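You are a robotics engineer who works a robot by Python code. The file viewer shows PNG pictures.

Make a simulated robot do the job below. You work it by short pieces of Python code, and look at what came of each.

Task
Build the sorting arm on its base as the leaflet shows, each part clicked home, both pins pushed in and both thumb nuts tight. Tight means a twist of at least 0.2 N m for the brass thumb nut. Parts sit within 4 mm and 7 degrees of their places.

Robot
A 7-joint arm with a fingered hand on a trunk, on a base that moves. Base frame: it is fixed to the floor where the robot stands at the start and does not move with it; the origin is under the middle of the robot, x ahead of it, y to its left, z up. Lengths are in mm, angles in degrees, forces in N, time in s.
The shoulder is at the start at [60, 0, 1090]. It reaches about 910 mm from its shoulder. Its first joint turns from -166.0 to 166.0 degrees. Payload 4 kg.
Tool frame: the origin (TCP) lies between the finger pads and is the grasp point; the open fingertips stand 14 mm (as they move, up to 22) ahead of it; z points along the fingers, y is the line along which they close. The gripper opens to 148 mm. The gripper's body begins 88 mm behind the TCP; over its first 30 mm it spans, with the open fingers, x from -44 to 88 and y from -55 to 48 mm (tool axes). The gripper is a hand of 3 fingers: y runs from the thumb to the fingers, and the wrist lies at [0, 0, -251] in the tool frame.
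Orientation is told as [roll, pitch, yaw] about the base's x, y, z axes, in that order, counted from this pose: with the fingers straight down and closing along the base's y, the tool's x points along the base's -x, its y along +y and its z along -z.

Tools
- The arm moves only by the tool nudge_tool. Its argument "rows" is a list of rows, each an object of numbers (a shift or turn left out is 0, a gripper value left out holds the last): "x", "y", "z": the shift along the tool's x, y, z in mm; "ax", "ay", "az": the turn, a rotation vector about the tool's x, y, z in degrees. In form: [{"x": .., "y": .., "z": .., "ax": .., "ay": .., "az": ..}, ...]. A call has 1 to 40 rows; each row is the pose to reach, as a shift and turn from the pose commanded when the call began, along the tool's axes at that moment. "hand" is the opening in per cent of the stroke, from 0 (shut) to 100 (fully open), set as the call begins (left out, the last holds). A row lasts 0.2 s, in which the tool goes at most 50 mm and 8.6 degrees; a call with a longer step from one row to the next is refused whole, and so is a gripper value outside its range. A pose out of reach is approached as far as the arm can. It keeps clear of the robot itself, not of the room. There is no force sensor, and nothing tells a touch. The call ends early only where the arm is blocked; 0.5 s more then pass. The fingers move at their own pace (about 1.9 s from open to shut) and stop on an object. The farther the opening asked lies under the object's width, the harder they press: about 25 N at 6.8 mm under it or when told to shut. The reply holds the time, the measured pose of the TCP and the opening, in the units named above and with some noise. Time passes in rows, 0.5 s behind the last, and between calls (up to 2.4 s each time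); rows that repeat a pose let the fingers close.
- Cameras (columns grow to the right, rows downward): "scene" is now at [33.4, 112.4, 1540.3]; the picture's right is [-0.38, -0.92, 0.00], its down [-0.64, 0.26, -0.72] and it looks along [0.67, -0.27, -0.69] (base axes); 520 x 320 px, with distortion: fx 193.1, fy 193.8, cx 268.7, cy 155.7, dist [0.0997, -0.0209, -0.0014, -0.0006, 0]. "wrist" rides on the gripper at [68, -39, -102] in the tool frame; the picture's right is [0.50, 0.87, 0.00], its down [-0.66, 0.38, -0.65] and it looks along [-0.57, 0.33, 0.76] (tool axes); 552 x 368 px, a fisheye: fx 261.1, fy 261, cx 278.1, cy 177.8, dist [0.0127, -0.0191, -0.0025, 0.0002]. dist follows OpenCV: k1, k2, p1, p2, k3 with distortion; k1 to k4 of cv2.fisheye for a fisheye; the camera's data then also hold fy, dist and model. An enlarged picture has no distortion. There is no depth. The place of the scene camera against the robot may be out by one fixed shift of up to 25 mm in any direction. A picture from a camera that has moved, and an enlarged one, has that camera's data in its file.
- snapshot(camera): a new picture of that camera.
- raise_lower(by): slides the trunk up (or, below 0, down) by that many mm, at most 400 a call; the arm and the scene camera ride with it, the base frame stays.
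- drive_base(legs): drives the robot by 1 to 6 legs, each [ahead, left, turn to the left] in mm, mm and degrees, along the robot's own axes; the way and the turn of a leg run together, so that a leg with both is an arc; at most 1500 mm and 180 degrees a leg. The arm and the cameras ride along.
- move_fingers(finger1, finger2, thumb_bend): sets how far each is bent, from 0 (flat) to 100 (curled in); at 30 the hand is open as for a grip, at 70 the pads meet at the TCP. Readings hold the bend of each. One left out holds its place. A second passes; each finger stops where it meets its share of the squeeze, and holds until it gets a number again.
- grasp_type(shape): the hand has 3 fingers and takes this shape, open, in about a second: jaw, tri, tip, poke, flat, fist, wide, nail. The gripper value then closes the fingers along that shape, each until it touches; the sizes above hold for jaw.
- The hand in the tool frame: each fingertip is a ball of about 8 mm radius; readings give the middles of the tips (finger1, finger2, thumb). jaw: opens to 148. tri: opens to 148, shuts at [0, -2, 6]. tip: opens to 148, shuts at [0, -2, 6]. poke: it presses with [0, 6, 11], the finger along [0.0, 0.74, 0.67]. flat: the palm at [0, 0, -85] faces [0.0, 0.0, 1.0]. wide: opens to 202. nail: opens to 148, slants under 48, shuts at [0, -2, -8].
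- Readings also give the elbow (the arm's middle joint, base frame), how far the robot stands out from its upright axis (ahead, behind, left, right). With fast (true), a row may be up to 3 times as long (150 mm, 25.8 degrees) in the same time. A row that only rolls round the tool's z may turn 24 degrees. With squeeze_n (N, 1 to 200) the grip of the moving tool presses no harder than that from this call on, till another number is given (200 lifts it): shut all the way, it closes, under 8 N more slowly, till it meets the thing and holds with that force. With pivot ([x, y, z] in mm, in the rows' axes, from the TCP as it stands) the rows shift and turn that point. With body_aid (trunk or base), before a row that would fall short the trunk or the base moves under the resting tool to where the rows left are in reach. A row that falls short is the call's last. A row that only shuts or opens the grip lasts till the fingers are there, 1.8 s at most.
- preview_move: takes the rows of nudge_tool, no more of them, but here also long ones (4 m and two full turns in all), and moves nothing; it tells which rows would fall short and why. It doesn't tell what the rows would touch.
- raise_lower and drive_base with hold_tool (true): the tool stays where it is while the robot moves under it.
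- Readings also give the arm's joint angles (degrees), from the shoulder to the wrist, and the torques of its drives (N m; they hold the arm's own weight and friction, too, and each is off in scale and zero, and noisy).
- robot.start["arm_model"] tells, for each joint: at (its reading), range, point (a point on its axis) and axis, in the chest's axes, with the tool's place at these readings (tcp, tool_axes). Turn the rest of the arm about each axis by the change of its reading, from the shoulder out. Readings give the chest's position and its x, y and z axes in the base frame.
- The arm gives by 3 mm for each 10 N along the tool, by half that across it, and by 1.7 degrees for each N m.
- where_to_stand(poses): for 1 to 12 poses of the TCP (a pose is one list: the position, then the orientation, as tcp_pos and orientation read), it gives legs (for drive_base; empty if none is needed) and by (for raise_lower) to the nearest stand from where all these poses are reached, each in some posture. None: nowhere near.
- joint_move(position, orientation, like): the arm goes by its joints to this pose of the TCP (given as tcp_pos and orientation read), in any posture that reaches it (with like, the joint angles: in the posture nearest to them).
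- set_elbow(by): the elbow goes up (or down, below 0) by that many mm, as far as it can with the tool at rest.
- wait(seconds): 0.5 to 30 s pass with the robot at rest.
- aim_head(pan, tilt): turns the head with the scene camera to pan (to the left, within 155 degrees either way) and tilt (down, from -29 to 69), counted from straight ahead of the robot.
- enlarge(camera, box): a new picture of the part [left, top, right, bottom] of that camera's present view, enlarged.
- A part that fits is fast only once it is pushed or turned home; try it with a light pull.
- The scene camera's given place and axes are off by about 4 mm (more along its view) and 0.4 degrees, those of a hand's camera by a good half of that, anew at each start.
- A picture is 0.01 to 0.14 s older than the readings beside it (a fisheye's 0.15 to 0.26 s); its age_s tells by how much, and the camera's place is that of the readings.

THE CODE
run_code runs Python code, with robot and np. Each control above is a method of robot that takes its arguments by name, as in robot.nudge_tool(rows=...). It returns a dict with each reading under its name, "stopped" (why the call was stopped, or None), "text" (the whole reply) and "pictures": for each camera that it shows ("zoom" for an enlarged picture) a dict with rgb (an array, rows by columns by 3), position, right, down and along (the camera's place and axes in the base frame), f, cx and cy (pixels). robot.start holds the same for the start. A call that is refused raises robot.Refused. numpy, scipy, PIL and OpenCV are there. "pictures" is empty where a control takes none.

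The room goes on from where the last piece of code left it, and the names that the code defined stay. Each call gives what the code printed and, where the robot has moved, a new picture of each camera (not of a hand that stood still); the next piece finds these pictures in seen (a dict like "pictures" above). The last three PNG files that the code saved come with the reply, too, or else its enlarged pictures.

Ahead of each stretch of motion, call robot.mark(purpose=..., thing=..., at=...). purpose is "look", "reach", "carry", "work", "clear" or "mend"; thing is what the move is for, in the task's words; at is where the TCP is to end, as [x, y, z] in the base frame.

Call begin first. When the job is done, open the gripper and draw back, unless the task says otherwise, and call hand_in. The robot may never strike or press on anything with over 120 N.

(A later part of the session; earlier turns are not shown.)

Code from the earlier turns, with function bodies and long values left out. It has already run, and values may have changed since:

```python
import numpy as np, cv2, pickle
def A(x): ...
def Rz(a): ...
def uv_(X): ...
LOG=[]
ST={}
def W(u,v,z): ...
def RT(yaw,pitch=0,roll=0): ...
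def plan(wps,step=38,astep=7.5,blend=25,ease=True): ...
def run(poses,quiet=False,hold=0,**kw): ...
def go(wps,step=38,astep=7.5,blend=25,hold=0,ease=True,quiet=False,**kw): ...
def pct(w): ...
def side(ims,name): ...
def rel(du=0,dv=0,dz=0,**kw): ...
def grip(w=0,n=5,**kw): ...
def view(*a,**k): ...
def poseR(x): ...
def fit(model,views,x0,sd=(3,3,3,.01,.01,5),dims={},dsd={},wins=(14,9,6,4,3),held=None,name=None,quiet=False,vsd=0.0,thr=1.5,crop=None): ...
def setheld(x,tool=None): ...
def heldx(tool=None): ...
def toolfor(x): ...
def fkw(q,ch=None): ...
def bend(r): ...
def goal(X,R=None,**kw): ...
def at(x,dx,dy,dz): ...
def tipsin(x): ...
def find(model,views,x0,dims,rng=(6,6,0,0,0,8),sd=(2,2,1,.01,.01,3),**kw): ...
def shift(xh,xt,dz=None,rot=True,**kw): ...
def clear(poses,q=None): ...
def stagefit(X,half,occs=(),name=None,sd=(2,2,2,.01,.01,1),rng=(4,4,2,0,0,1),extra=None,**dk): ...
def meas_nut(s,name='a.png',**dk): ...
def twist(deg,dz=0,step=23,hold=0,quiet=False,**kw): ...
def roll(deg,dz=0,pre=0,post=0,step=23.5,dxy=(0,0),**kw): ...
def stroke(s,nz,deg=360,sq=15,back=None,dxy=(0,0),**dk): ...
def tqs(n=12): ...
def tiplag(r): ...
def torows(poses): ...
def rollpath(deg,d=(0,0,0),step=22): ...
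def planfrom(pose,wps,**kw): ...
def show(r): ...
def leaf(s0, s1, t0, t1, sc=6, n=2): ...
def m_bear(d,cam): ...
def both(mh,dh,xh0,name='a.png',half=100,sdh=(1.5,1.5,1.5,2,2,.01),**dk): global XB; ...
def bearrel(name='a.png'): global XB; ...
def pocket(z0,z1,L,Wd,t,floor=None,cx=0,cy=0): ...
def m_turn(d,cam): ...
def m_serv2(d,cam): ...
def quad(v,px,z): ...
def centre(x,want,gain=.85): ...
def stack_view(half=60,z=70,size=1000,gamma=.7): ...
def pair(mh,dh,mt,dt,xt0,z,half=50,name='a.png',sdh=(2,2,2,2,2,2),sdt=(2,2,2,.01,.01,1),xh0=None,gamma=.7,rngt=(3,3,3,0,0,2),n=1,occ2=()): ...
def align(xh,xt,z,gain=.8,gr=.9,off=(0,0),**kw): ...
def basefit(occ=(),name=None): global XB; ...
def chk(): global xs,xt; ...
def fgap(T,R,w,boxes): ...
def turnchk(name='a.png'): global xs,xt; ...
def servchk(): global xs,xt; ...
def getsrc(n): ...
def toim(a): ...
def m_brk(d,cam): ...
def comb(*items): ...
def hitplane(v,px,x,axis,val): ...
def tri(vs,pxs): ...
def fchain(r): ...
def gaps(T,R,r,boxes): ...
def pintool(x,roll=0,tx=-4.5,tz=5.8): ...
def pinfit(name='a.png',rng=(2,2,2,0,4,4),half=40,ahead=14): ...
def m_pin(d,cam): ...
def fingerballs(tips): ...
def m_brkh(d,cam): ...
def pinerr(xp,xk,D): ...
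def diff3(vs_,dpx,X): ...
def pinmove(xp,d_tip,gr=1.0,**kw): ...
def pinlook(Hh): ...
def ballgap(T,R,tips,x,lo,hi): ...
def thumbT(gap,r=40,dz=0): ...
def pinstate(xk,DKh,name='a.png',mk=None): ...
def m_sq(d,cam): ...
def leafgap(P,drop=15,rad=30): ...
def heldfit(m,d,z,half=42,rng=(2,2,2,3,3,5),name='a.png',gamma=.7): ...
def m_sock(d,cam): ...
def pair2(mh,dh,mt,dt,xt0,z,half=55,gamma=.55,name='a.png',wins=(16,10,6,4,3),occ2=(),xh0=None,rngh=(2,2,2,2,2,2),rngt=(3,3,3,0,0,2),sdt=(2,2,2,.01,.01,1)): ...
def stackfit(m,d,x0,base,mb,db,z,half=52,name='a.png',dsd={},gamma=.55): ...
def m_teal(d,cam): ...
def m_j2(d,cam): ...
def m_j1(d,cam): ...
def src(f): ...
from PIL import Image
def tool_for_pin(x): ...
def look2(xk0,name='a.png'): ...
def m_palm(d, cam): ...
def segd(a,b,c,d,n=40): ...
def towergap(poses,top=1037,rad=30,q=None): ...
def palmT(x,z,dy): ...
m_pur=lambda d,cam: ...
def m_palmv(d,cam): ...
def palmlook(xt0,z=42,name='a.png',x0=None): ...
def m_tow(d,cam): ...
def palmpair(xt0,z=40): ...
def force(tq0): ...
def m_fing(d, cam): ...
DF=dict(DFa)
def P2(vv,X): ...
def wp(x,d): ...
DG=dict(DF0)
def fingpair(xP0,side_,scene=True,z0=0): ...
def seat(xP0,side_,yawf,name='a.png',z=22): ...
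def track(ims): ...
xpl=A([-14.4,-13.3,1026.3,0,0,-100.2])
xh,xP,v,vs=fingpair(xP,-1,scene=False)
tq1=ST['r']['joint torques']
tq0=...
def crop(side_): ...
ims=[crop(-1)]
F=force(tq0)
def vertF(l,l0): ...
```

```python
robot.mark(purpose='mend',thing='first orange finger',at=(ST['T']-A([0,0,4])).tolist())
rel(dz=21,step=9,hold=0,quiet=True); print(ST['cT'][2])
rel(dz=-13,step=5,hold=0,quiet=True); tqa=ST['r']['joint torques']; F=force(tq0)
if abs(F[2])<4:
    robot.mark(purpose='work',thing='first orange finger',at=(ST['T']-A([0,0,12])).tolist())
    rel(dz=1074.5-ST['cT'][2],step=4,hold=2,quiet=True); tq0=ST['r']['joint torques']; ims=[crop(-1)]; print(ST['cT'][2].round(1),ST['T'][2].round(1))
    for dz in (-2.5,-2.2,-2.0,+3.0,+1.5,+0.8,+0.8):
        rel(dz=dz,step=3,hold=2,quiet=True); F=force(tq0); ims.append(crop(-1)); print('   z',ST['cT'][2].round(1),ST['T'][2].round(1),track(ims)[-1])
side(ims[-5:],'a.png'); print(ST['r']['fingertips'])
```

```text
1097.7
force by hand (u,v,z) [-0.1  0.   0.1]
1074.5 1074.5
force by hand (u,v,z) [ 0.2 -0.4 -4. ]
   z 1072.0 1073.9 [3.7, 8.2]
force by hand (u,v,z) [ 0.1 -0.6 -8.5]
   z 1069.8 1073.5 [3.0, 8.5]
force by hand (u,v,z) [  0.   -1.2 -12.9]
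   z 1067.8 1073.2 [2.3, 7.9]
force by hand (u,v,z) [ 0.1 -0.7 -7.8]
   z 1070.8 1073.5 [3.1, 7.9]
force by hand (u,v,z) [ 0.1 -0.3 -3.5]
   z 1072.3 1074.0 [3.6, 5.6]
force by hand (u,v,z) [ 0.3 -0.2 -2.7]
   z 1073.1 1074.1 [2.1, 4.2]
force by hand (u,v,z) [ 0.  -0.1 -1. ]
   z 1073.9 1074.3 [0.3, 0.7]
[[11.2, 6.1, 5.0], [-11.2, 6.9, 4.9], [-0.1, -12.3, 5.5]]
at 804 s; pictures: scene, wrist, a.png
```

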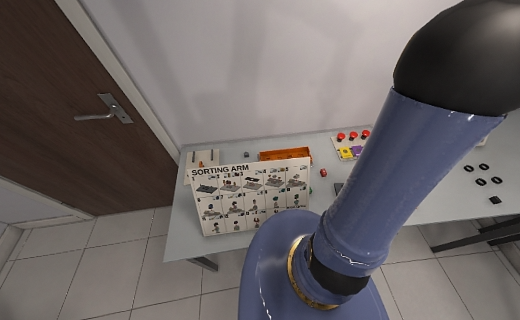

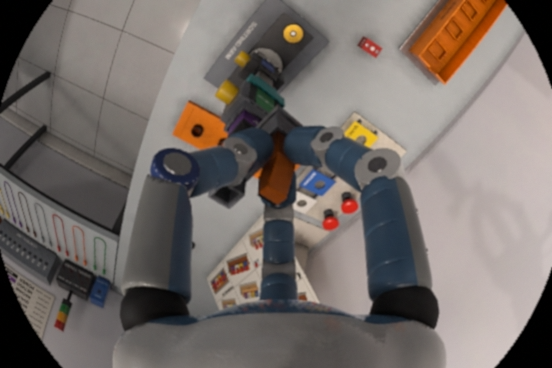

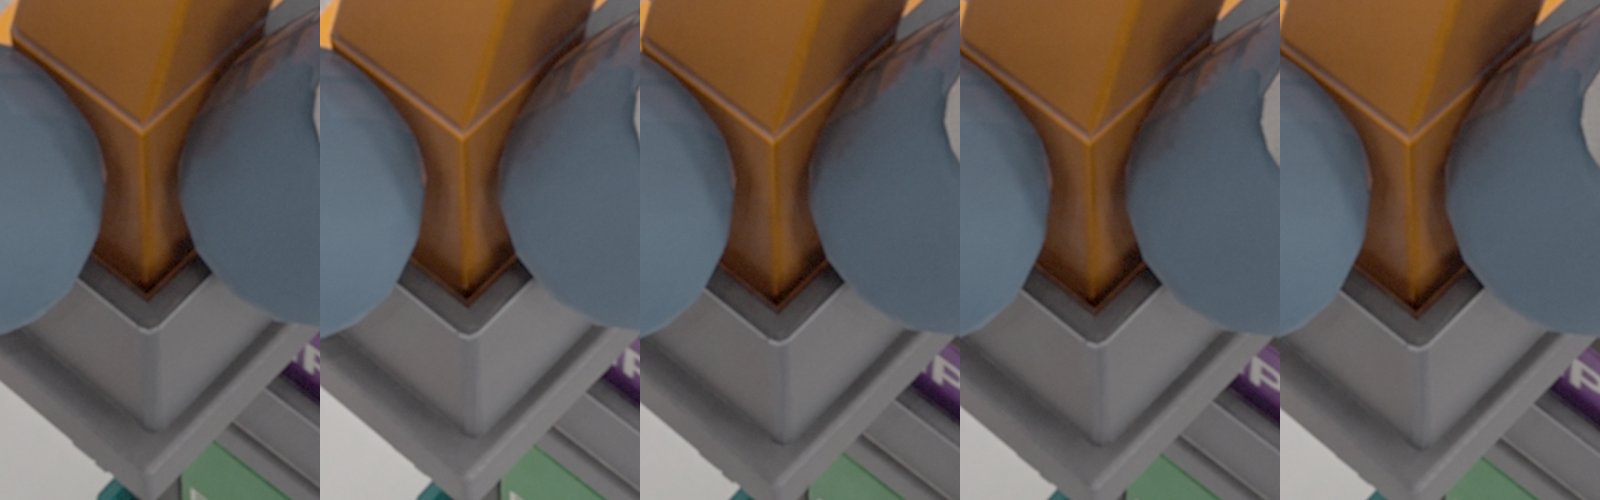

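```python
for dz in (0.8,0.8,0.8):
    rel(dz=dz,step=3,hold=2,quiet=True); F=force(tq0); ims.append(crop(-1)); print('   z',ST['cT'][2].round(1),ST['T'][2].round(1),track(ims)[-1])
    if F[2]>1.8: break
side(ims[-4:],'a.png')
```

```text
force by hand (u,v,z) [ 0.3 -0.  -1.4]
   z 1074.7 1074.4 [-1.6, 1.7]
force by hand (u,v,z) [0.4 0.1 0.3]
   z 1075.5 1074.0 [-4.4, -2.0]
force by hand (u,v,z) [ 0.1 -0.   0.6]
   z 1076.3 1075.6 [-1.9, -8.7]
at 807 s; pictures: scene, wrist, a.png
```

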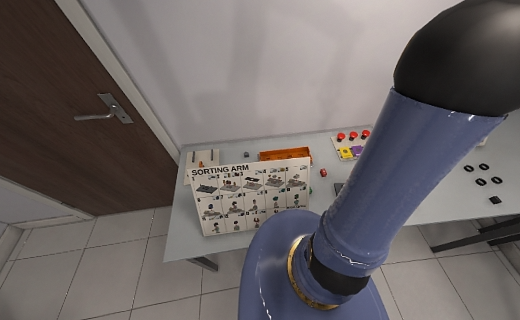

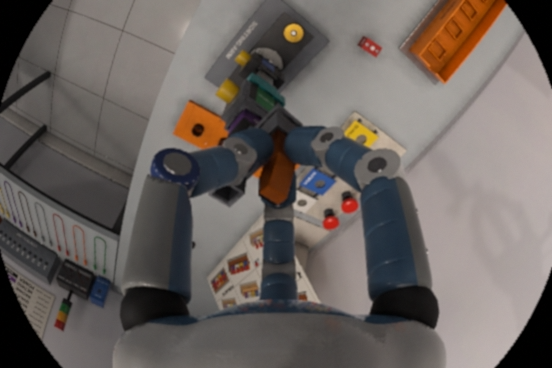

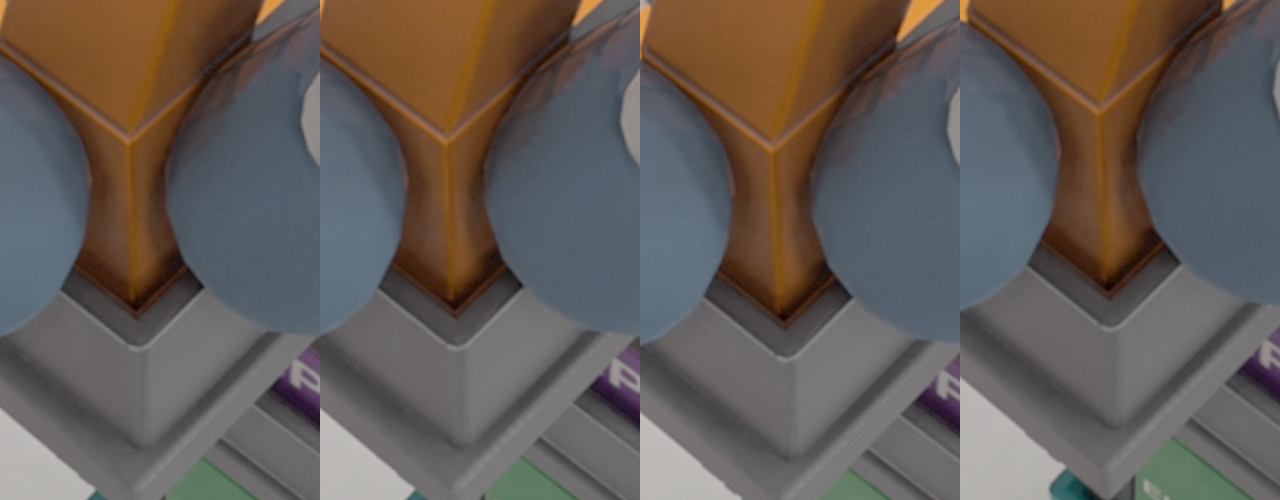

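```python
rel(dz=1073.0-ST['cT'][2],step=3,hold=0,quiet=True)
robot.mark(purpose='clear',thing='first orange finger',at=(ST['T']+A([0,0,45])).tolist())
P=[(ST['cT'],ST['cR'])]*2+plan([(ST['cT']+A([0,0,36]),ST['cR'])],step=18,ease=True)
run(P,hand=pct(27),squeeze_n=30)
xfb2=A([230.6,674.6,755.7,0,0,0]); Tf=W(*at(xfb2,0.8,-0.8,34.0)[:3]); Rf=RT(285)
robot.mark(purpose='reach',thing='second orange finger',at=Tf.tolist())
wps=[(ST['cT']+A([0,0,12]),RT(273)),(W(45,180,1112),RT(277)),(W(140,440,1075),RT(281)),(W(215,640,955),RT(285)),(Tf+A([0,0,75]),Rf),(Tf+A([-1.5,-0.6,40]),Rf)]
P=plan(wps,step=42,astep=8,blend=22); clear(P); print(leafgap(P))
run(P,hold=2)
v=view(W(*at(xfb2,0,0,28)[:3]),42,size=1000,gamma=.6,n=2)
xf1,_=find(m_fing,[v],xfb2,DF,rng=(3,3,2,0,0,3),sd=(2,2,1.5,.5,.5,2),name='a.png')
print(tipsin(xf1),Rz(-xf1[5])@(uv_(ST['T'])-xf1[:3]))
vs=view(wp(xP,(0,0,35)),55,cam='scene',size=900,gamma=.6,n=4,name='b.png')
```

```text
t810 uvz [  -7.46    9.75 1108.95] rpy [ -0.35   1.56 -87.97] err [ 2.27  0.3  -0.05] [-0.35 -0.34  0.24] w 26.3 q [ 15  11 -36 109   8  64 -56] elb [-187  247 1474] chest z 1152.3
gaps {'fore': 92, 'upper': 156, 'hand': 95, 'fing': 52, 'cam': 82} q end [-38.  73.  -2.  48.   2.  59.  22.]
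45
t815 uvz [233.73 672.57 828.45] rpy [  0.18   0.06 -75.3 ] err [ 3.76 -0.49 -1.25] [ 0.1  -0.15 -0.3 ] w 26.3 q [-38  73  -1  48   1  59  22] elb [  -5  495 1217] chest z 1152.3
fit [231.22 674.87 754.72  -0.22  -0.44   0.06] +- [0.22 0.24 0.41 0.3  0.28 0.38] {} n [175] rms 0.74
[[  9.6   17.46  68.57]
 [ 18.56 -17.62  67.73]
 [-17.03  -8.41  67.66]] [ 2.51 -2.3  73.73]
at 815 s; pictures: scene, wrist, a.png, b.png
```

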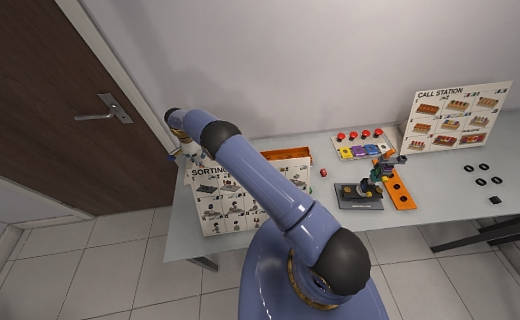

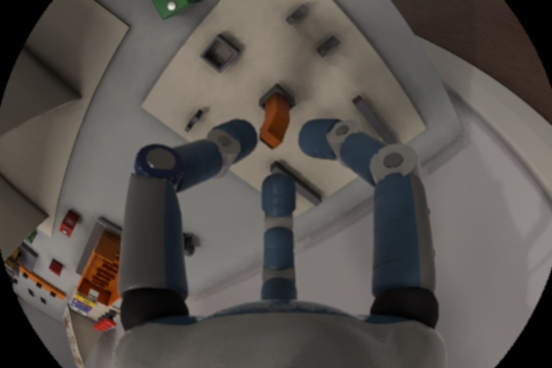

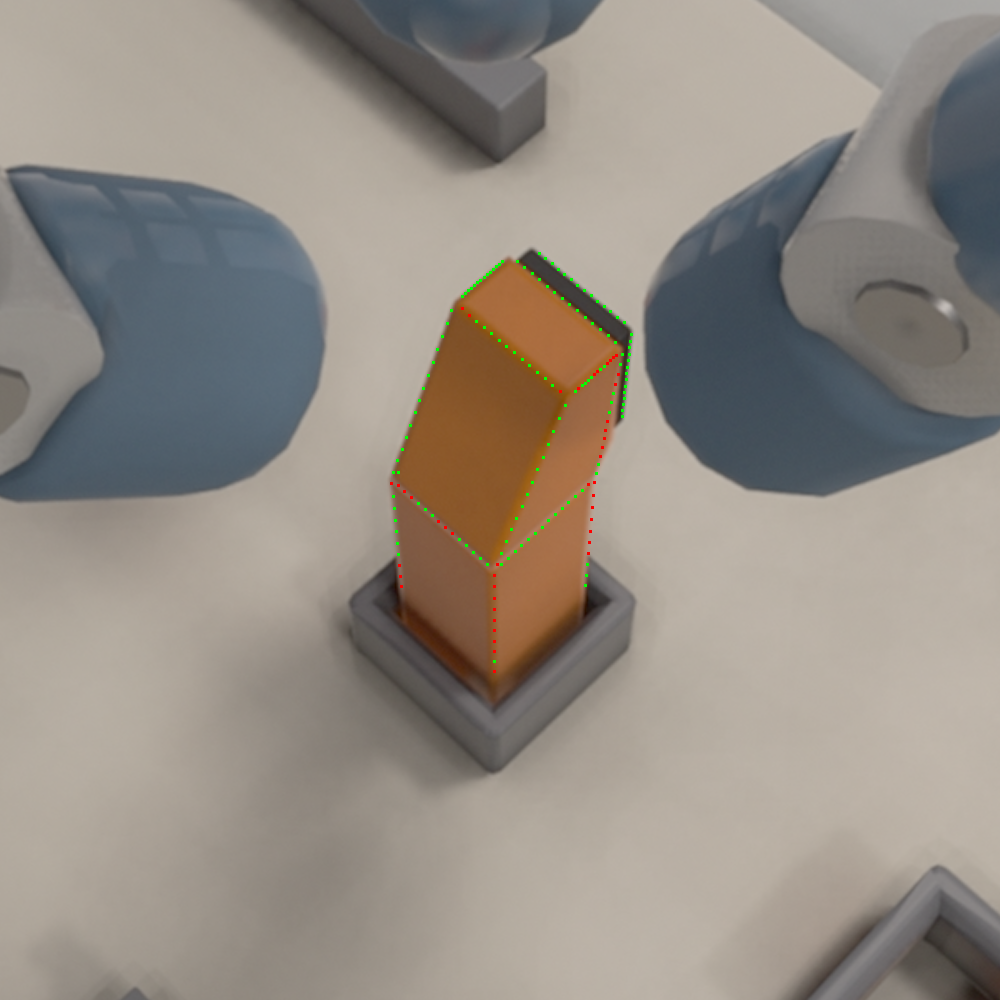

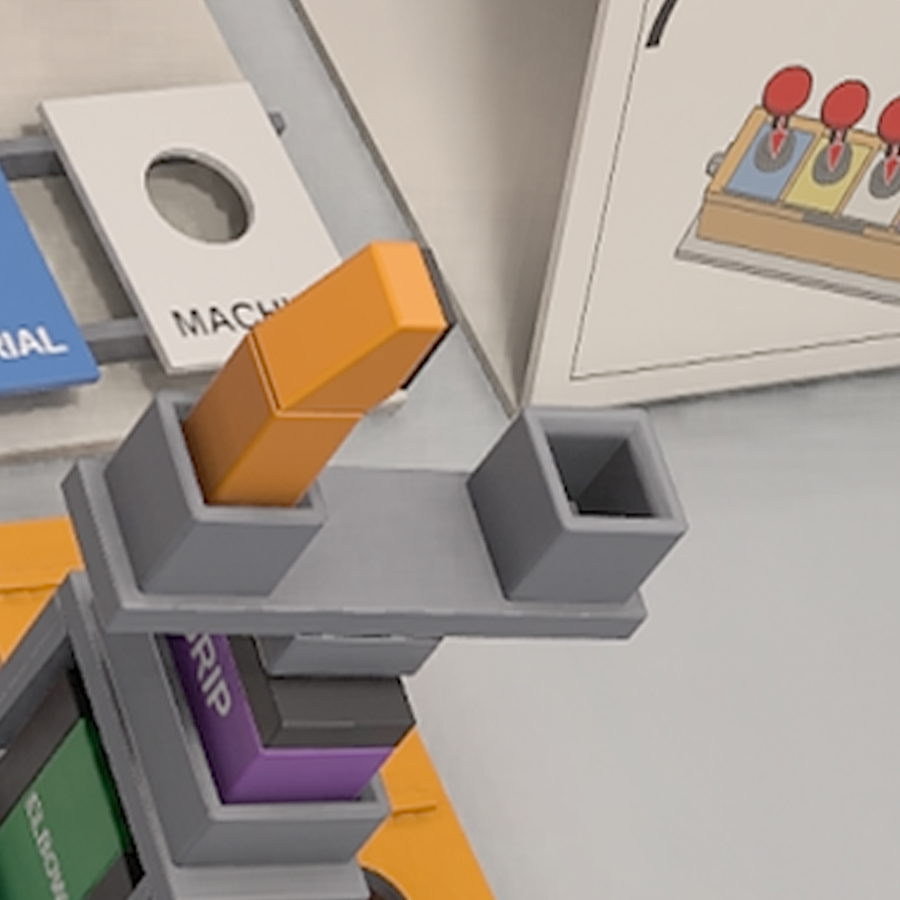

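```python
xf1[3]=xf1[4]=0
goal(at(xf1,0.8,-0.8,33.7)[:3],RT(285+xf1[5]),step=16,hold=2)
v=view(W(*at(xfb2,0,0,28)[:3]),42,size=1000,gamma=.6,n=2)
xf2,_=find(m_fing,[v],xf1,DF,rng=(3,3,3,0,0,3),sd=(3,3,3,.5,.5,2),name='a.png')
e=Rz(-xf2[5])@(uv_(ST['T'])-xf2[:3]); print(tipsin(xf2),e)
```

```text
t817 uvz [231.38 676.12 789.02] rpy [  0.16   0.07 -74.79] err [ 3.12  1.56 -0.65] [ 0.11 -0.13  0.15] w 26.3 q [-38  78  -1  44   1  57  22] elb [  -3  497 1185] chest z 1152.3
fit [230.95 674.86 754.47  -0.28  -0.09   0.33] +- [0.21 0.19 0.3  0.33 0.25 0.39] {} n [159] rms 0.77
[[  6.96  21.16  29.5 ]
 [ 16.06 -13.88  28.67]
 [-19.56  -4.81  28.4 ]] [ 0.43  1.26 34.55]
at 817 s; pictures: scene, wrist, a.png
```

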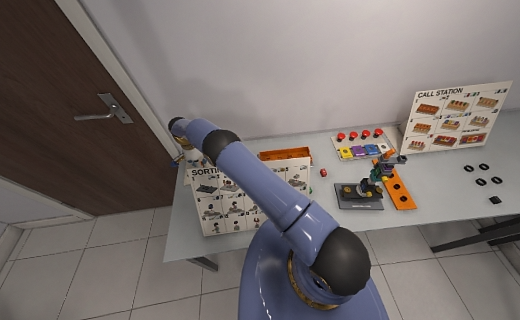

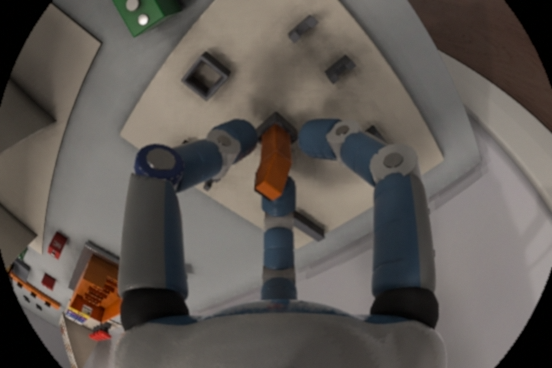

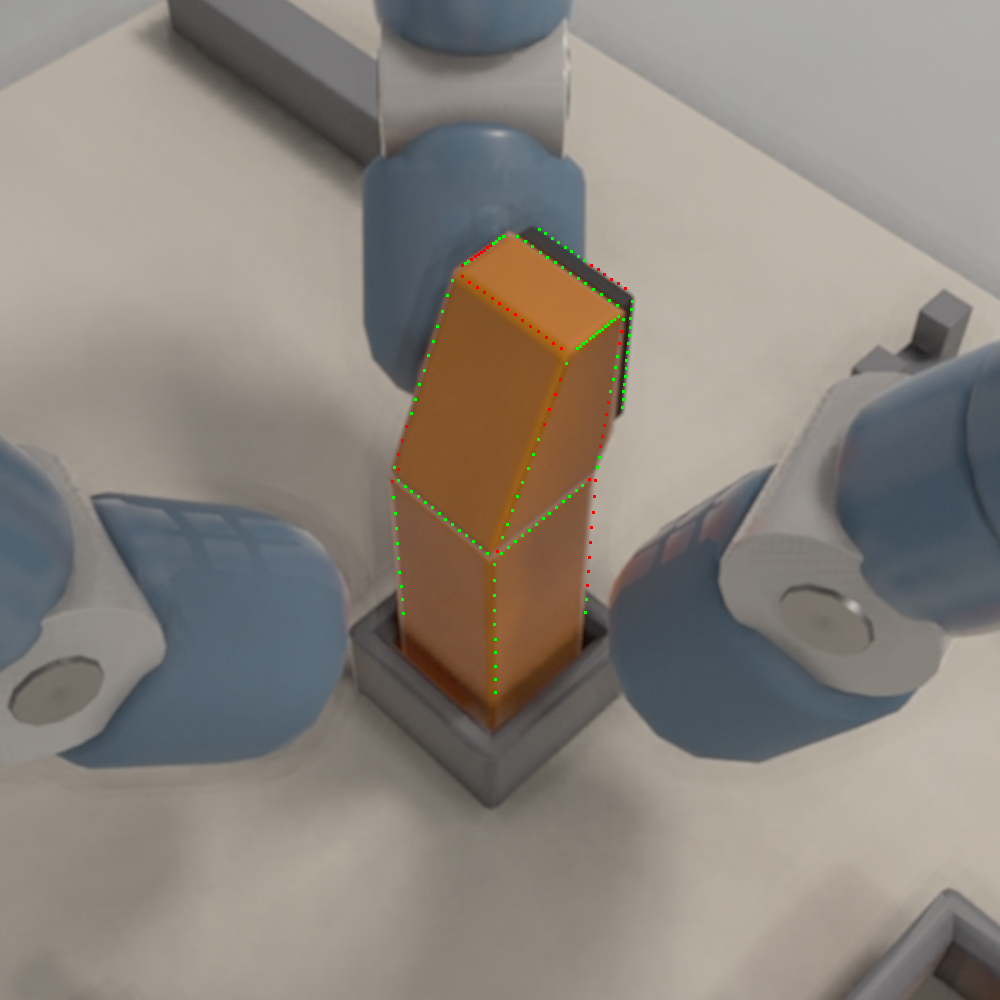

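```python
import inspect
print(uv_(ST['T']) if 'T' in ST else None, xf2)
rel(du=0.3,dv=-1.8,dz=-0.8)
grip(3.5,4,squeeze_n=14)
print(ST['r']['text'][:900])
v=view(W(*at(xf2,0,0,28)[:3]),48,size=1000,gamma=.55,n=2)
xf2b,_=fit(m_fing,[v],xf2,sd=(1,1,1,2,2,3),dims=DF,name='a.png')
print(np.round(xf2b,2), tipsin(xf2b).round(1).tolist())
print(DF,DG)
```

```text
[231.38 676.12 789.02] [230.95 674.86 754.47  -0.28  -0.09   0.33]
t818 uvz [231.47 673.53 789.62] rpy [  0.12   0.13 -74.66] err [2.92 0.77 0.75] [ 0.16 -0.08  0.29] w 26.3 q [-38  78  -1  45   1  57  22] elb [  -2  495 1188] chest z 1152.3
t819 uvz [231.41 673.59 789.31] rpy [  0.09   0.12 -74.66] err [2.85 0.84 0.44] [ 0.14 -0.05  0.28] w 10.7 q [-38  78  -1  45   1  57  22] elb [  -2  495 1188] chest z 1152.3
   tips [[10.9, 5.8, 4.7], [-12.3, 5.7, 5.3], [0.6, -10.6, 5.1]] [68.0, 68.0, 67.0]
clock: 819.2
tcp_pos: [708.5, 37.3, 790.7]
orientation: [0.2, 0.1, -80.2]
grip_width: 10.7
shape: jaw
bend: [68.0, 68.0, 67.0]
fingertips: [[10.9, 5.8, 4.7], [-12.3, 5.7, 5.3], [0.6, -10.6, 5.1]]
joint angles: [-37.9, 78.1, -1.1, 44.8, 1.3, 57.0, 21.6]
joint torques: [-0.12, -22.85, 0.46, -5.89, -0.04, -0.08, 0.04]
elbow: [459.2, -116.3, 1187.5]
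joints allow a turn about the tool's z of: [160.0, -210.0]
trunk travel left (down, up): [-587.0, 3.0]
robot x, y, heading: [115.7, -289.2, -5.5]
stands out: [614.0, 331.0, 464.0, 271.0]
chest position: [114.2, -288.2, 1152.3]
chest axes: [[0.9952, -0.0975, -0.0001], [0.0975, 0.9952, -0.0002], [0.0001, 0.0002, 1.0]]
head pan, tilt: [-8.1, 55.0]
fit [231.36 674.76 754.63  -0.16   0.22   2.47] +- [0.55 0.56 0.81 1.   0.9  1.02] {} n [60] rms 0.78
[231.36 674.76 754.63  -0.16   0.22   2.47] [[3.1, 10.7, 30.1], [8.2, -12.0, 29.4], [-10.6, -3.0, 29.5]]
{'w': 11.9, 't': 11.85, 'zk': 32.8, 'H': 50.9, 'yo': -1.85, 'yi': -7.85, 'pw': 10.5, 'yp': -9.5, 'zt': 51.0, 'zb': 37.0, 'z0': 11} {'w': 11.9, 't': 11.85, 'zk': 35.0, 'H': 53.1, 'yo': -1.85, 'yi': -7.85, 'pw': 10.5, 'yp': -9.5, 'zt': 53.2, 'zb': 39.2, 'z0': 0}
at 819 s; pictures: scene, wrist, a.png
```

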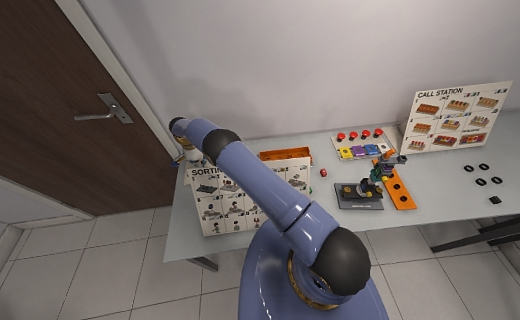

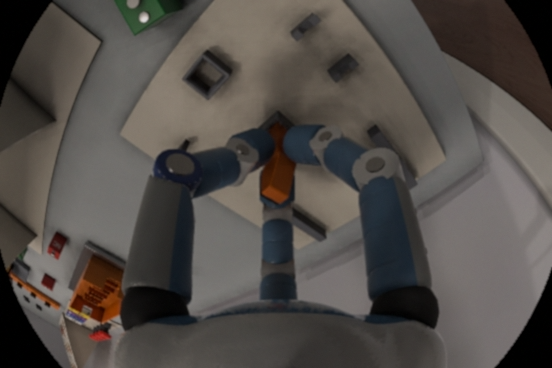

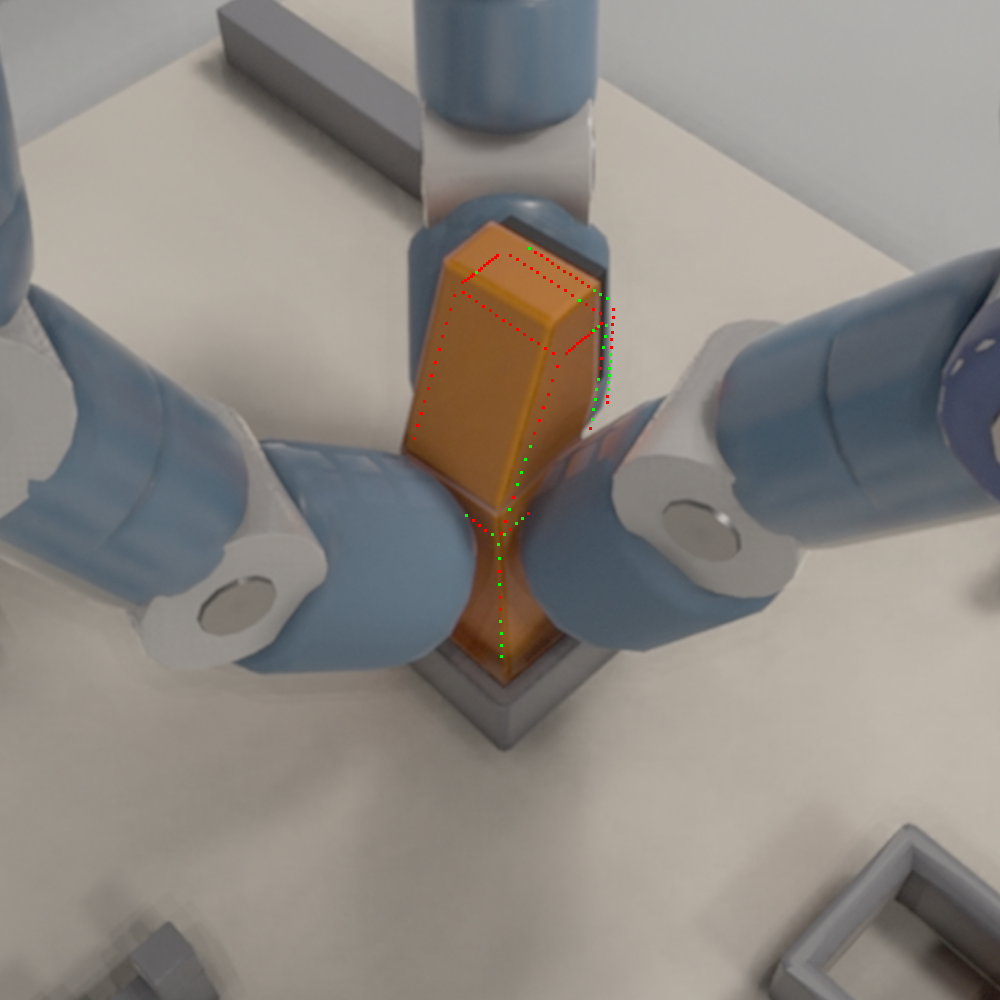

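```python
xf2b,_=find(m_fing,[v],xf2,DF,rng=(3,3,3,4,4,6),sd=(1,1,1,3,3,3),name='a.png')
print(np.round(xf2b,2), tipsin(xf2b).round(1).tolist())
```

```text
fit [233.5  674.72 756.07   1.37   0.13   6.76] +- [0.45 0.48 0.36 0.65 0.47 0.64] {} n [140] rms 0.77
[233.5  674.72 756.07   1.37   0.13   6.76] [[1.9, 11.5, 28.3], [5.3, -11.5, 28.2], [-12.8, -1.2, 28.2]]
at 819 s; pictures: a.png
```

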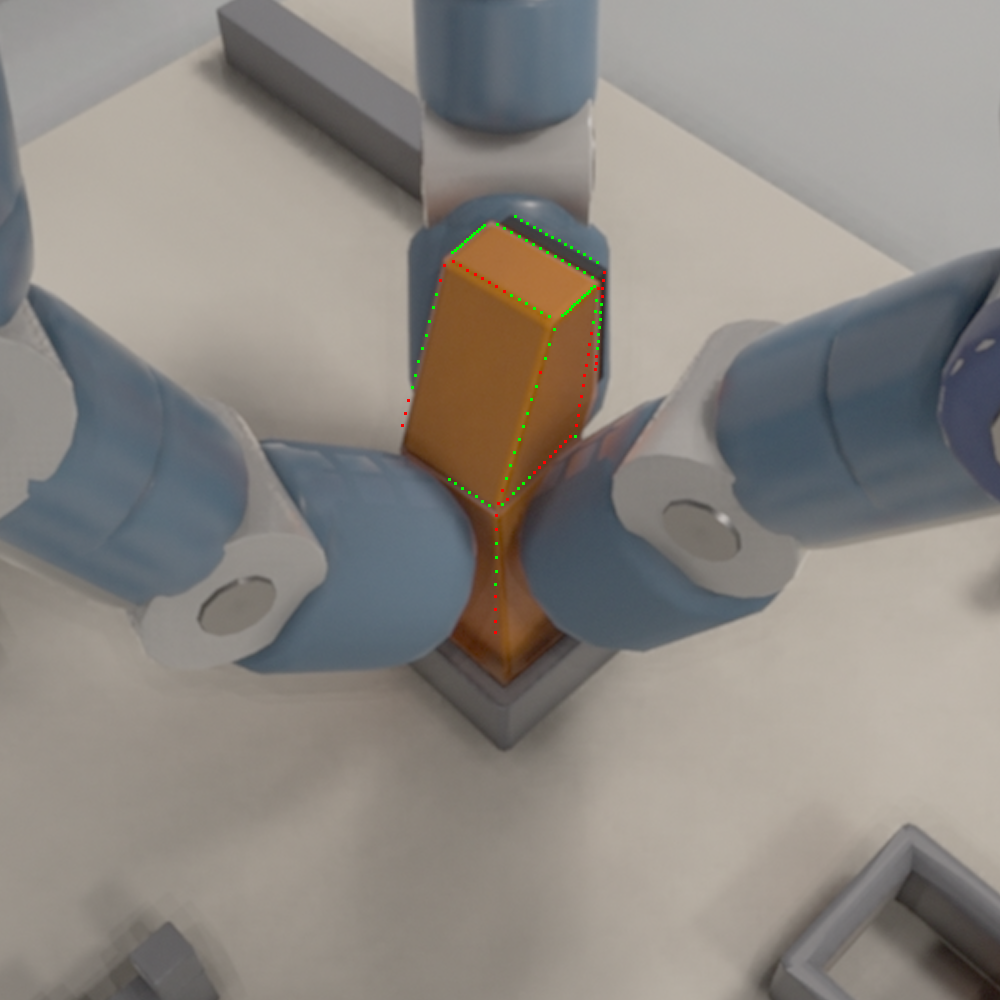

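```python
xg=np.r_[at(xf2b,0,0,-2.2)[:3],xf2b[3:]]
setheld(xg)
xt=np.r_[at(xpl,25.9,0,31.4+10)[:3],0,0,170]
Tt=toolfor(xt); print(type(Tt), [np.round(a,2) for a in Tt], uv_(Tt[0]))
robot.mark(purpose="carry",thing="second orange finger",at=[float(a) for a in Tt[0]])
p=uv_(ST['cT']); print(p)
go([(W(p[0],p[1],p[2]+22),ST['cR'])],step=8)
x0=heldx(); print(x0.round(2))
v=view(W(*at(x0,0,0,24)[:3]),48,size=1000,gamma=.55,n=2)
xh,_=find(m_fing,[v],x0,DG,rng=(2,2,2,3,3,4),sd=(1,1,1,3,3,3),name='a.png')
print(np.round(xh,2), tipsin(xh).round(1).tolist())
```

```text
held [ 0.46  2.26 35.45]
<class 'tuple'> [array([ 393.52, -646.37, 1103.15]), array([[-0.12, -0.99,  0.01],
       [-0.99,  0.12,  0.02],
       [-0.02, -0.  , -1.  ]])] [ -16.83  -39.15 1103.15]
[228.56 672.76 788.87]
t820 uvz [230.26 673.14 811.49] rpy [  0.21   0.13 -74.76] err [1.7  0.39 0.61] [ 0.18 -0.16  0.18] w 10.7 q [-38  75  -1  47   1  58  22] elb [  -6  493 1204] chest z 1152.3
[232.42 674.29 776.05   1.41   0.01   6.66]
fit [230.44 673.84 779.31  -2.4   -0.78   5.98] +- [0.15 0.15 0.31 0.2  0.17 0.42] {} n [176] rms 0.8
[230.44 673.84 779.31  -2.4   -0.78   5.98] [[4.0, 9.8, 27.9], [7.5, -11.7, 27.2], [-10.5, -2.9, 27.0]]
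at 821 s; pictures: scene, wrist, a.png
```

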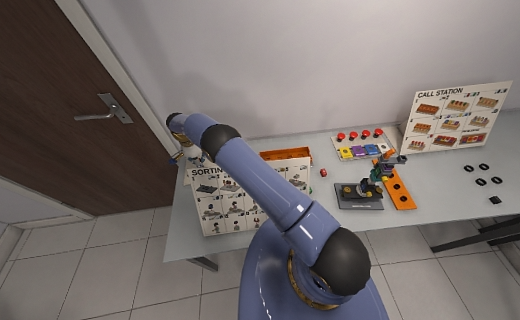

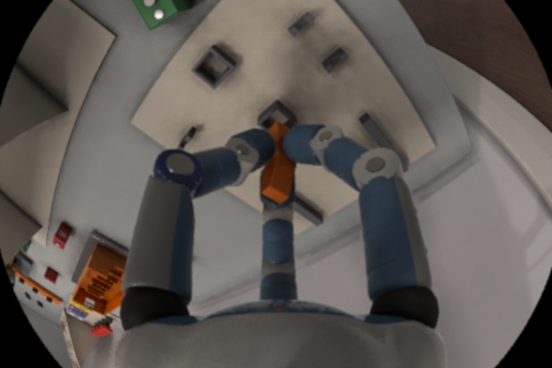

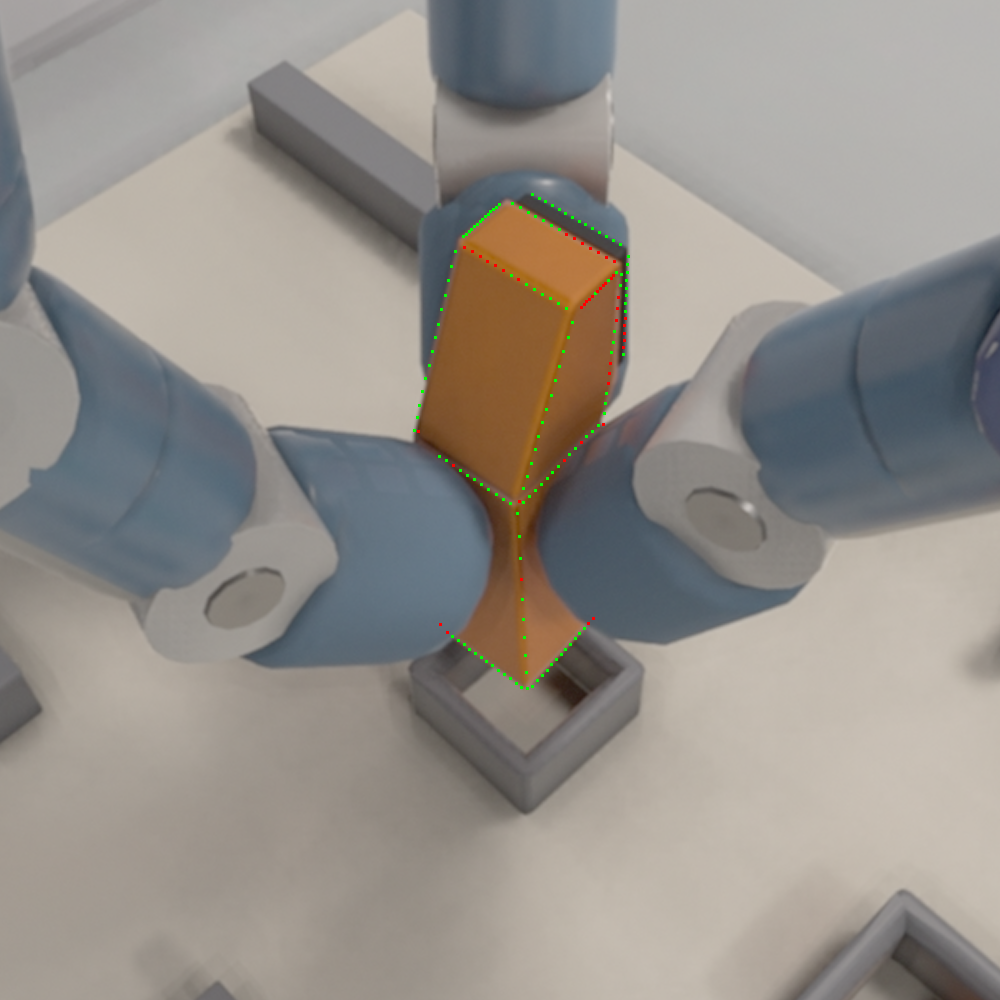

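```python
setheld(xh)
xt=np.r_[at(xpl,25.9,0,31.4+10)[:3],0,0,170]
Tt=toolfor(xt); print(uv_(Tt[0]))
wps=[(W(228,668,850),RT(285)),(W(215,640,980),RT(270)),(W(140,440,1095),RT(225)),(W(40,175,1127),RT(155)),(W(45,20,1127),RT(110)),(W(12,-42,1115),RT(93)),Tt]
P=plan(wps)
print(len(P)); 
try:
    print('clear',clear(P))
except Exception as e: print(e)
try:
    print('leafgap',leafgap(P,35))
except Exception as e: print(e)
try:
    print('towergap',towergap(P))
except Exception as e: print(e)
for T_,R_ in P: print(uv_(T_).round(0),end=' ')
Image.fromarray(seen['wrist']['rgb']).save('a.png')
```

```text
held [ 0.55  0.24 32.18]
[ -18.67  -36.76 1099.82]
32
gaps {'fore': 90, 'upper': 157, 'hand': 104, 'fing': 64, 'cam': 100} q end [  4.  18. -56. 108.  16.  61. 114.]
clear [  4.03  18.43 -56.45 107.55  15.88  60.7  114.17]
leafgap 41
tower {'fore': 244, 'hand': 79, 'fing': 18, 'cam': 167} q [  4.  18. -56. 108.  16.  61. 114.]
towergap [  4.03  18.43 -56.45 107.55  15.88  60.7  114.17]
[228. 671. 825.] [227. 667. 855.] [224. 659. 890.] [220. 652. 926.] [217. 644. 962.] [209. 625. 988.] [ 198.  594. 1006.] [ 187.  564. 1024.] [ 175.  534. 1041.] [ 164.  503. 1059.] [ 152.  473. 1076.] [ 141.  443. 1092.] [ 131.  415. 1098.] [ 120.  387. 1101.] [ 110.  360. 1105.] [  99.  332. 1108.] [  89.  305. 1111.] [  79.  277. 1115.] [  68.  250. 1118.] [  58.  222. 1121.] [  48.  195. 1125.] [  41.  168. 1127.] [  41.  143. 1127.] [  42.  118. 1127.] [  43.   93. 1127.] [  43.   68. 1127.] [  44.   43. 1127.] [  42.   18. 1126.] [  30.   -9. 1121.] [  14.  -33. 1116.] [  -6.  -39. 1106.] [ -19.  -37. 1100.]
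at 821 s; pictures: a.png
```

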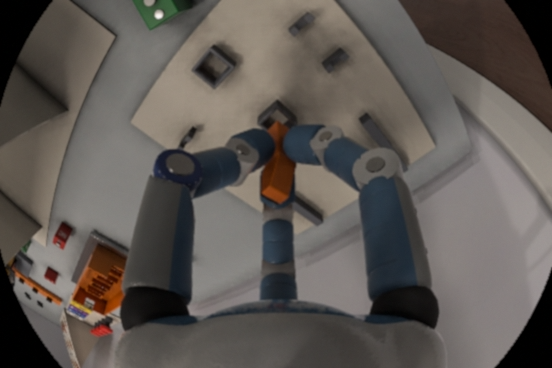

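```python
robot.mark(purpose="carry",thing="second orange finger",at=[float(a) for a in Tt[0]])
run(P,hold=1)
xh,xP,v,vs=fingpair(xpl,+1)
```

```text
t828 uvz [ -18.82  -37.29 1100.57] rpy [-0.19  2.9  89.45] err [-0.15 -0.53  0.75] [-0.25 -0.27  0.19] w 9.8 q [  3  19 -58 107  17  61 113] elb [-143  252 1464] chest z 1152.0
fit [ -18.61  -39.26 1068.11    0.07   -0.83  173.37] +- [0.29 0.17 0.4  0.23 0.39 0.69] {} n [104] rms 0.67
fit [ -15.08  -13.55 1025.2    -0.11   -0.07 -100.22] +- [0.12 0.2  0.64 0.2  0.18 0.19] {} n [234] rms 0.76
foot-socket [ 0.1   1.16 11.49] rot [  0.1  -0.8 173.4] -100.2 J [-0.49, -8.81, -1.74, -5.97, -0.04, -0.05, 0.06] [[5.5, 10.3, 26.6], [8.4, -12.2, 27.0], [-9.6, -3.2, 27.7]]
scene pred: socket [[377.0, 562.0], [693.0, 571.0]] foot [[528.0, 361.0], [728.0, 357.0], [446.0, 156.0], [645.0, 154.0]]
held [ 0.32 -0.13 32.52]
at 828 s; pictures: scene, wrist, a.png, b.png
```

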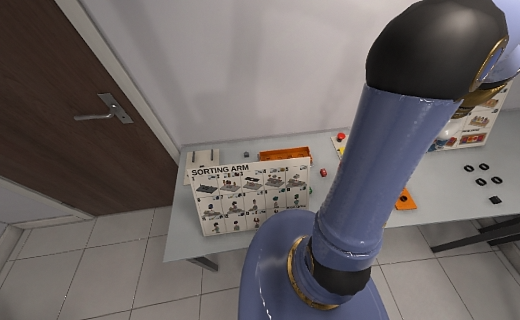

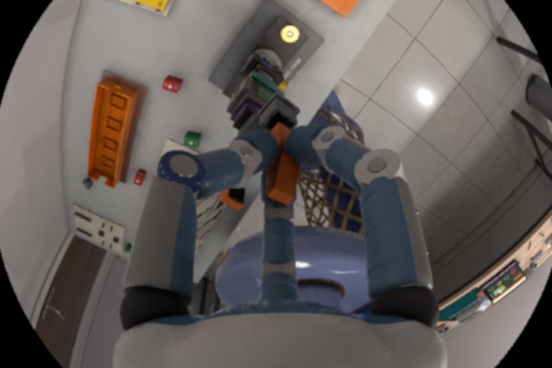

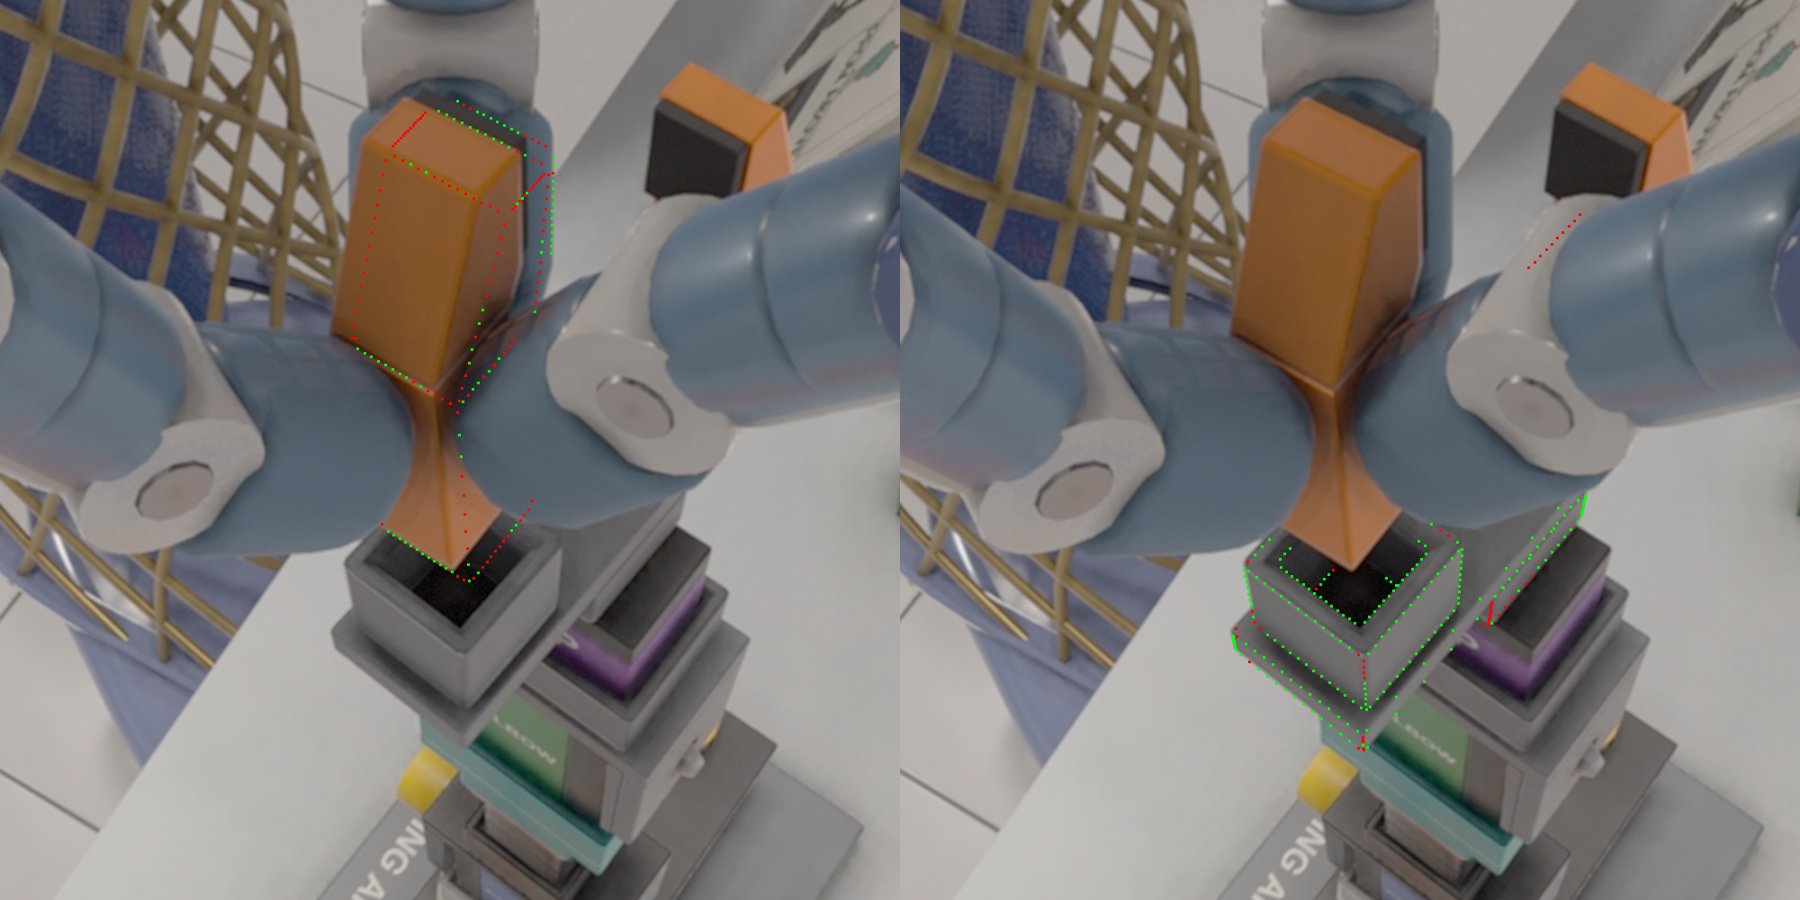

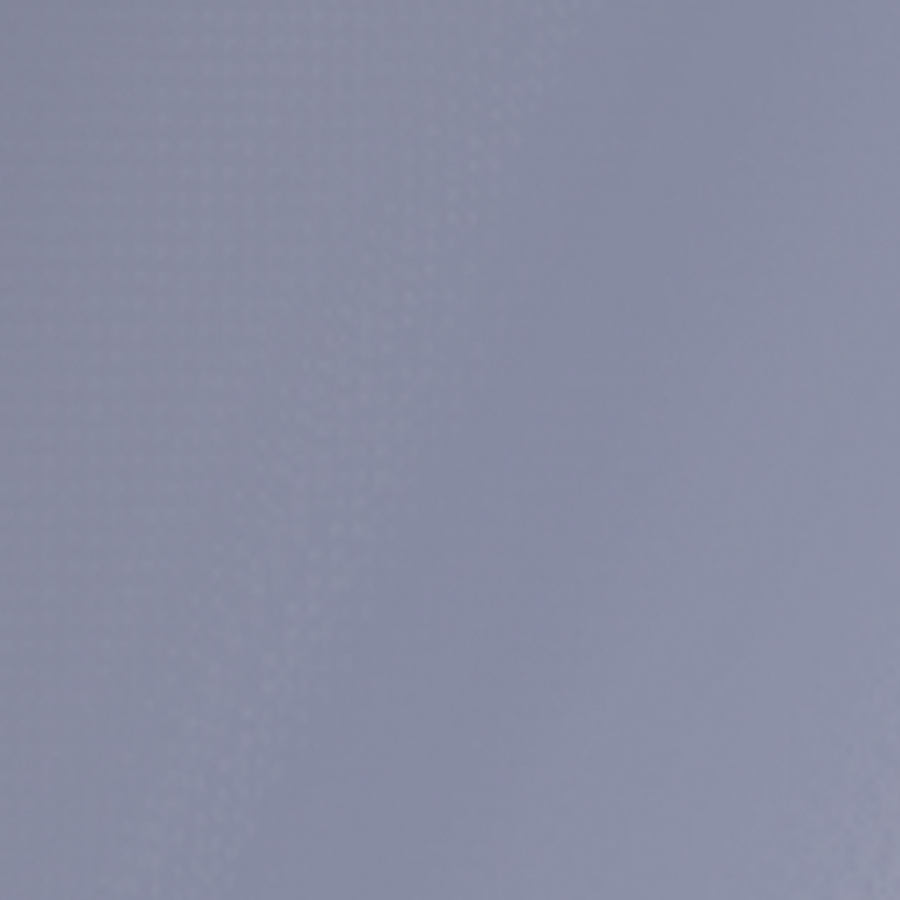

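```python
x0=heldx()
xh,_=find(m_fing,[v],x0,DG,rng=(3,3,2,4,4,6),sd=(1,1,.6,3,3,3),name='a.png')
print(np.round(xh,2), tipsin(xh).round(1).tolist())
print('foot-socket',(poseR(xP).T@(W(*xh[:3])-wp(xP,(25.9,0,31.37)))).round(2))
print(ST['r']['fingertips'])
```

```text
fit [ -21.01  -38.83 1067.65   -0.15   -1.18  174.27] +- [0.1  0.12 0.26 0.17 0.13 0.39] {} n [179] rms 0.62
[ -21.01  -38.83 1067.65   -0.15   -1.18  174.27] [[3.0, 10.4, 27.0], [5.6, -12.1, 27.5], [-12.3, -2.8, 28.1]]
foot-socket [ 0.11 -1.28 11.04]
[[11.3, 6.7, 6.5], [-11.3, 7.2, 5.0], [-0.4, -9.7, 4.6]]
at 828 s; pictures: a.png
```

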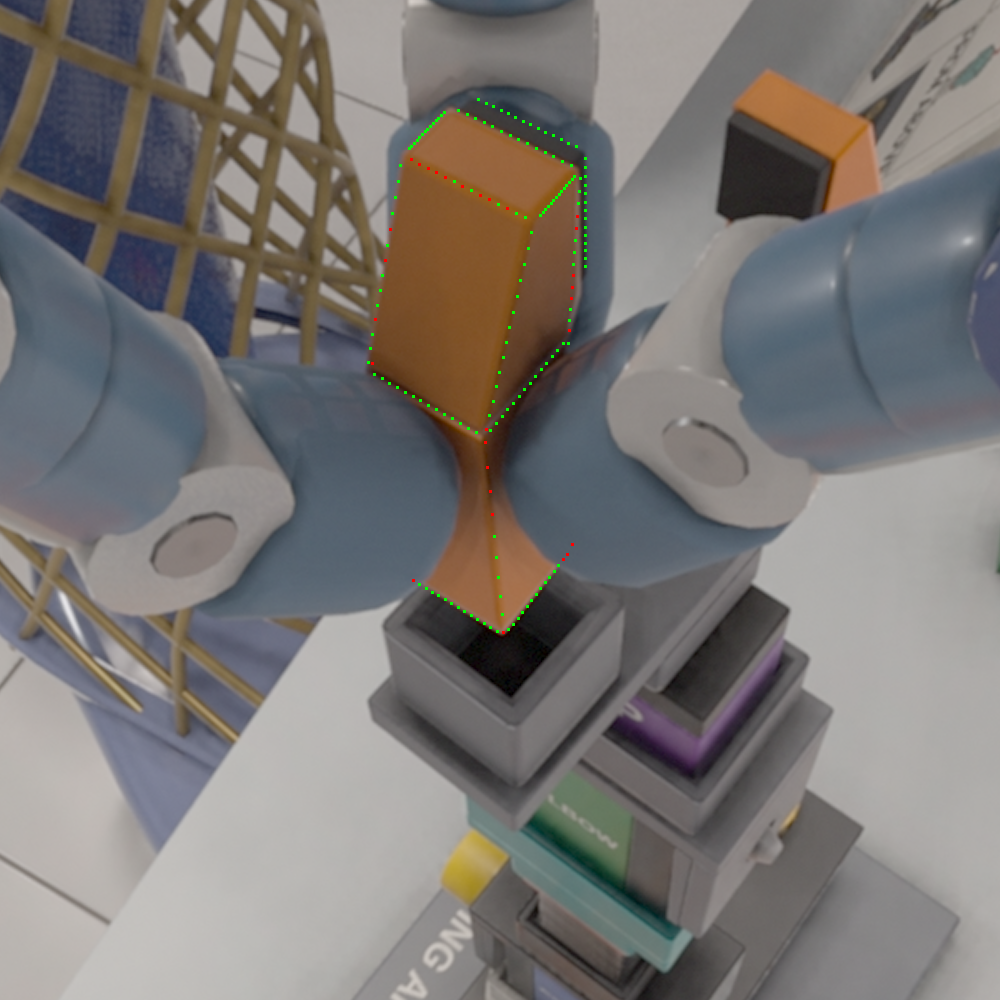

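```python
setheld(xh)
xt=np.r_[at(xP,25.9,0,31.37+2.5)[:3],0,0,xP[5]+270]
robot.mark(purpose="carry",thing="second orange finger",at=[float(a) for a in toolfor(np.r_[at(xP,25.9,0,15.5)[:3],0,0,xP[5]+270])[0]])
shift(xh,xt)
xh,xP,v,vs=fingpair(xP,+1,scene=False)
```

```text
held [-0.1   2.28 32.95]
t828 uvz [ -16.7   -36.28 1092.12] rpy [ 1.21  2.65 85.09] err [-0.15  1.    0.93] [-0.13 -0.05  0.26] w 10.1 q [  3  22 -59 107  18  61 117] elb [-128  254 1457] chest z 1152.0
fit [ -19.72  -37.31 1059.      0.06   -0.16  170.14] +- [0.1  0.12 0.25 0.17 0.12 0.38] {} n [178] rms 0.6
fit [ -14.58  -12.32 1025.05   -0.02   -0.2   -99.93] +- [0.11 0.17 0.28 0.18 0.19 0.14] {} n [215] rms 0.94
foot-socket [-0.4  -0.63  2.6 ] rot [  0.1  -0.2 170.1] -99.9 J [-0.11, -10.3, -1.84, -5.52, 0.03, -0.15, 0.0] [[2.9, 10.6, 27.3], [5.4, -12.0, 27.8], [-12.4, -2.6, 28.3]]
held [-0.24  2.22 33.2 ]
at 828 s; pictures: scene, wrist, a.png
```

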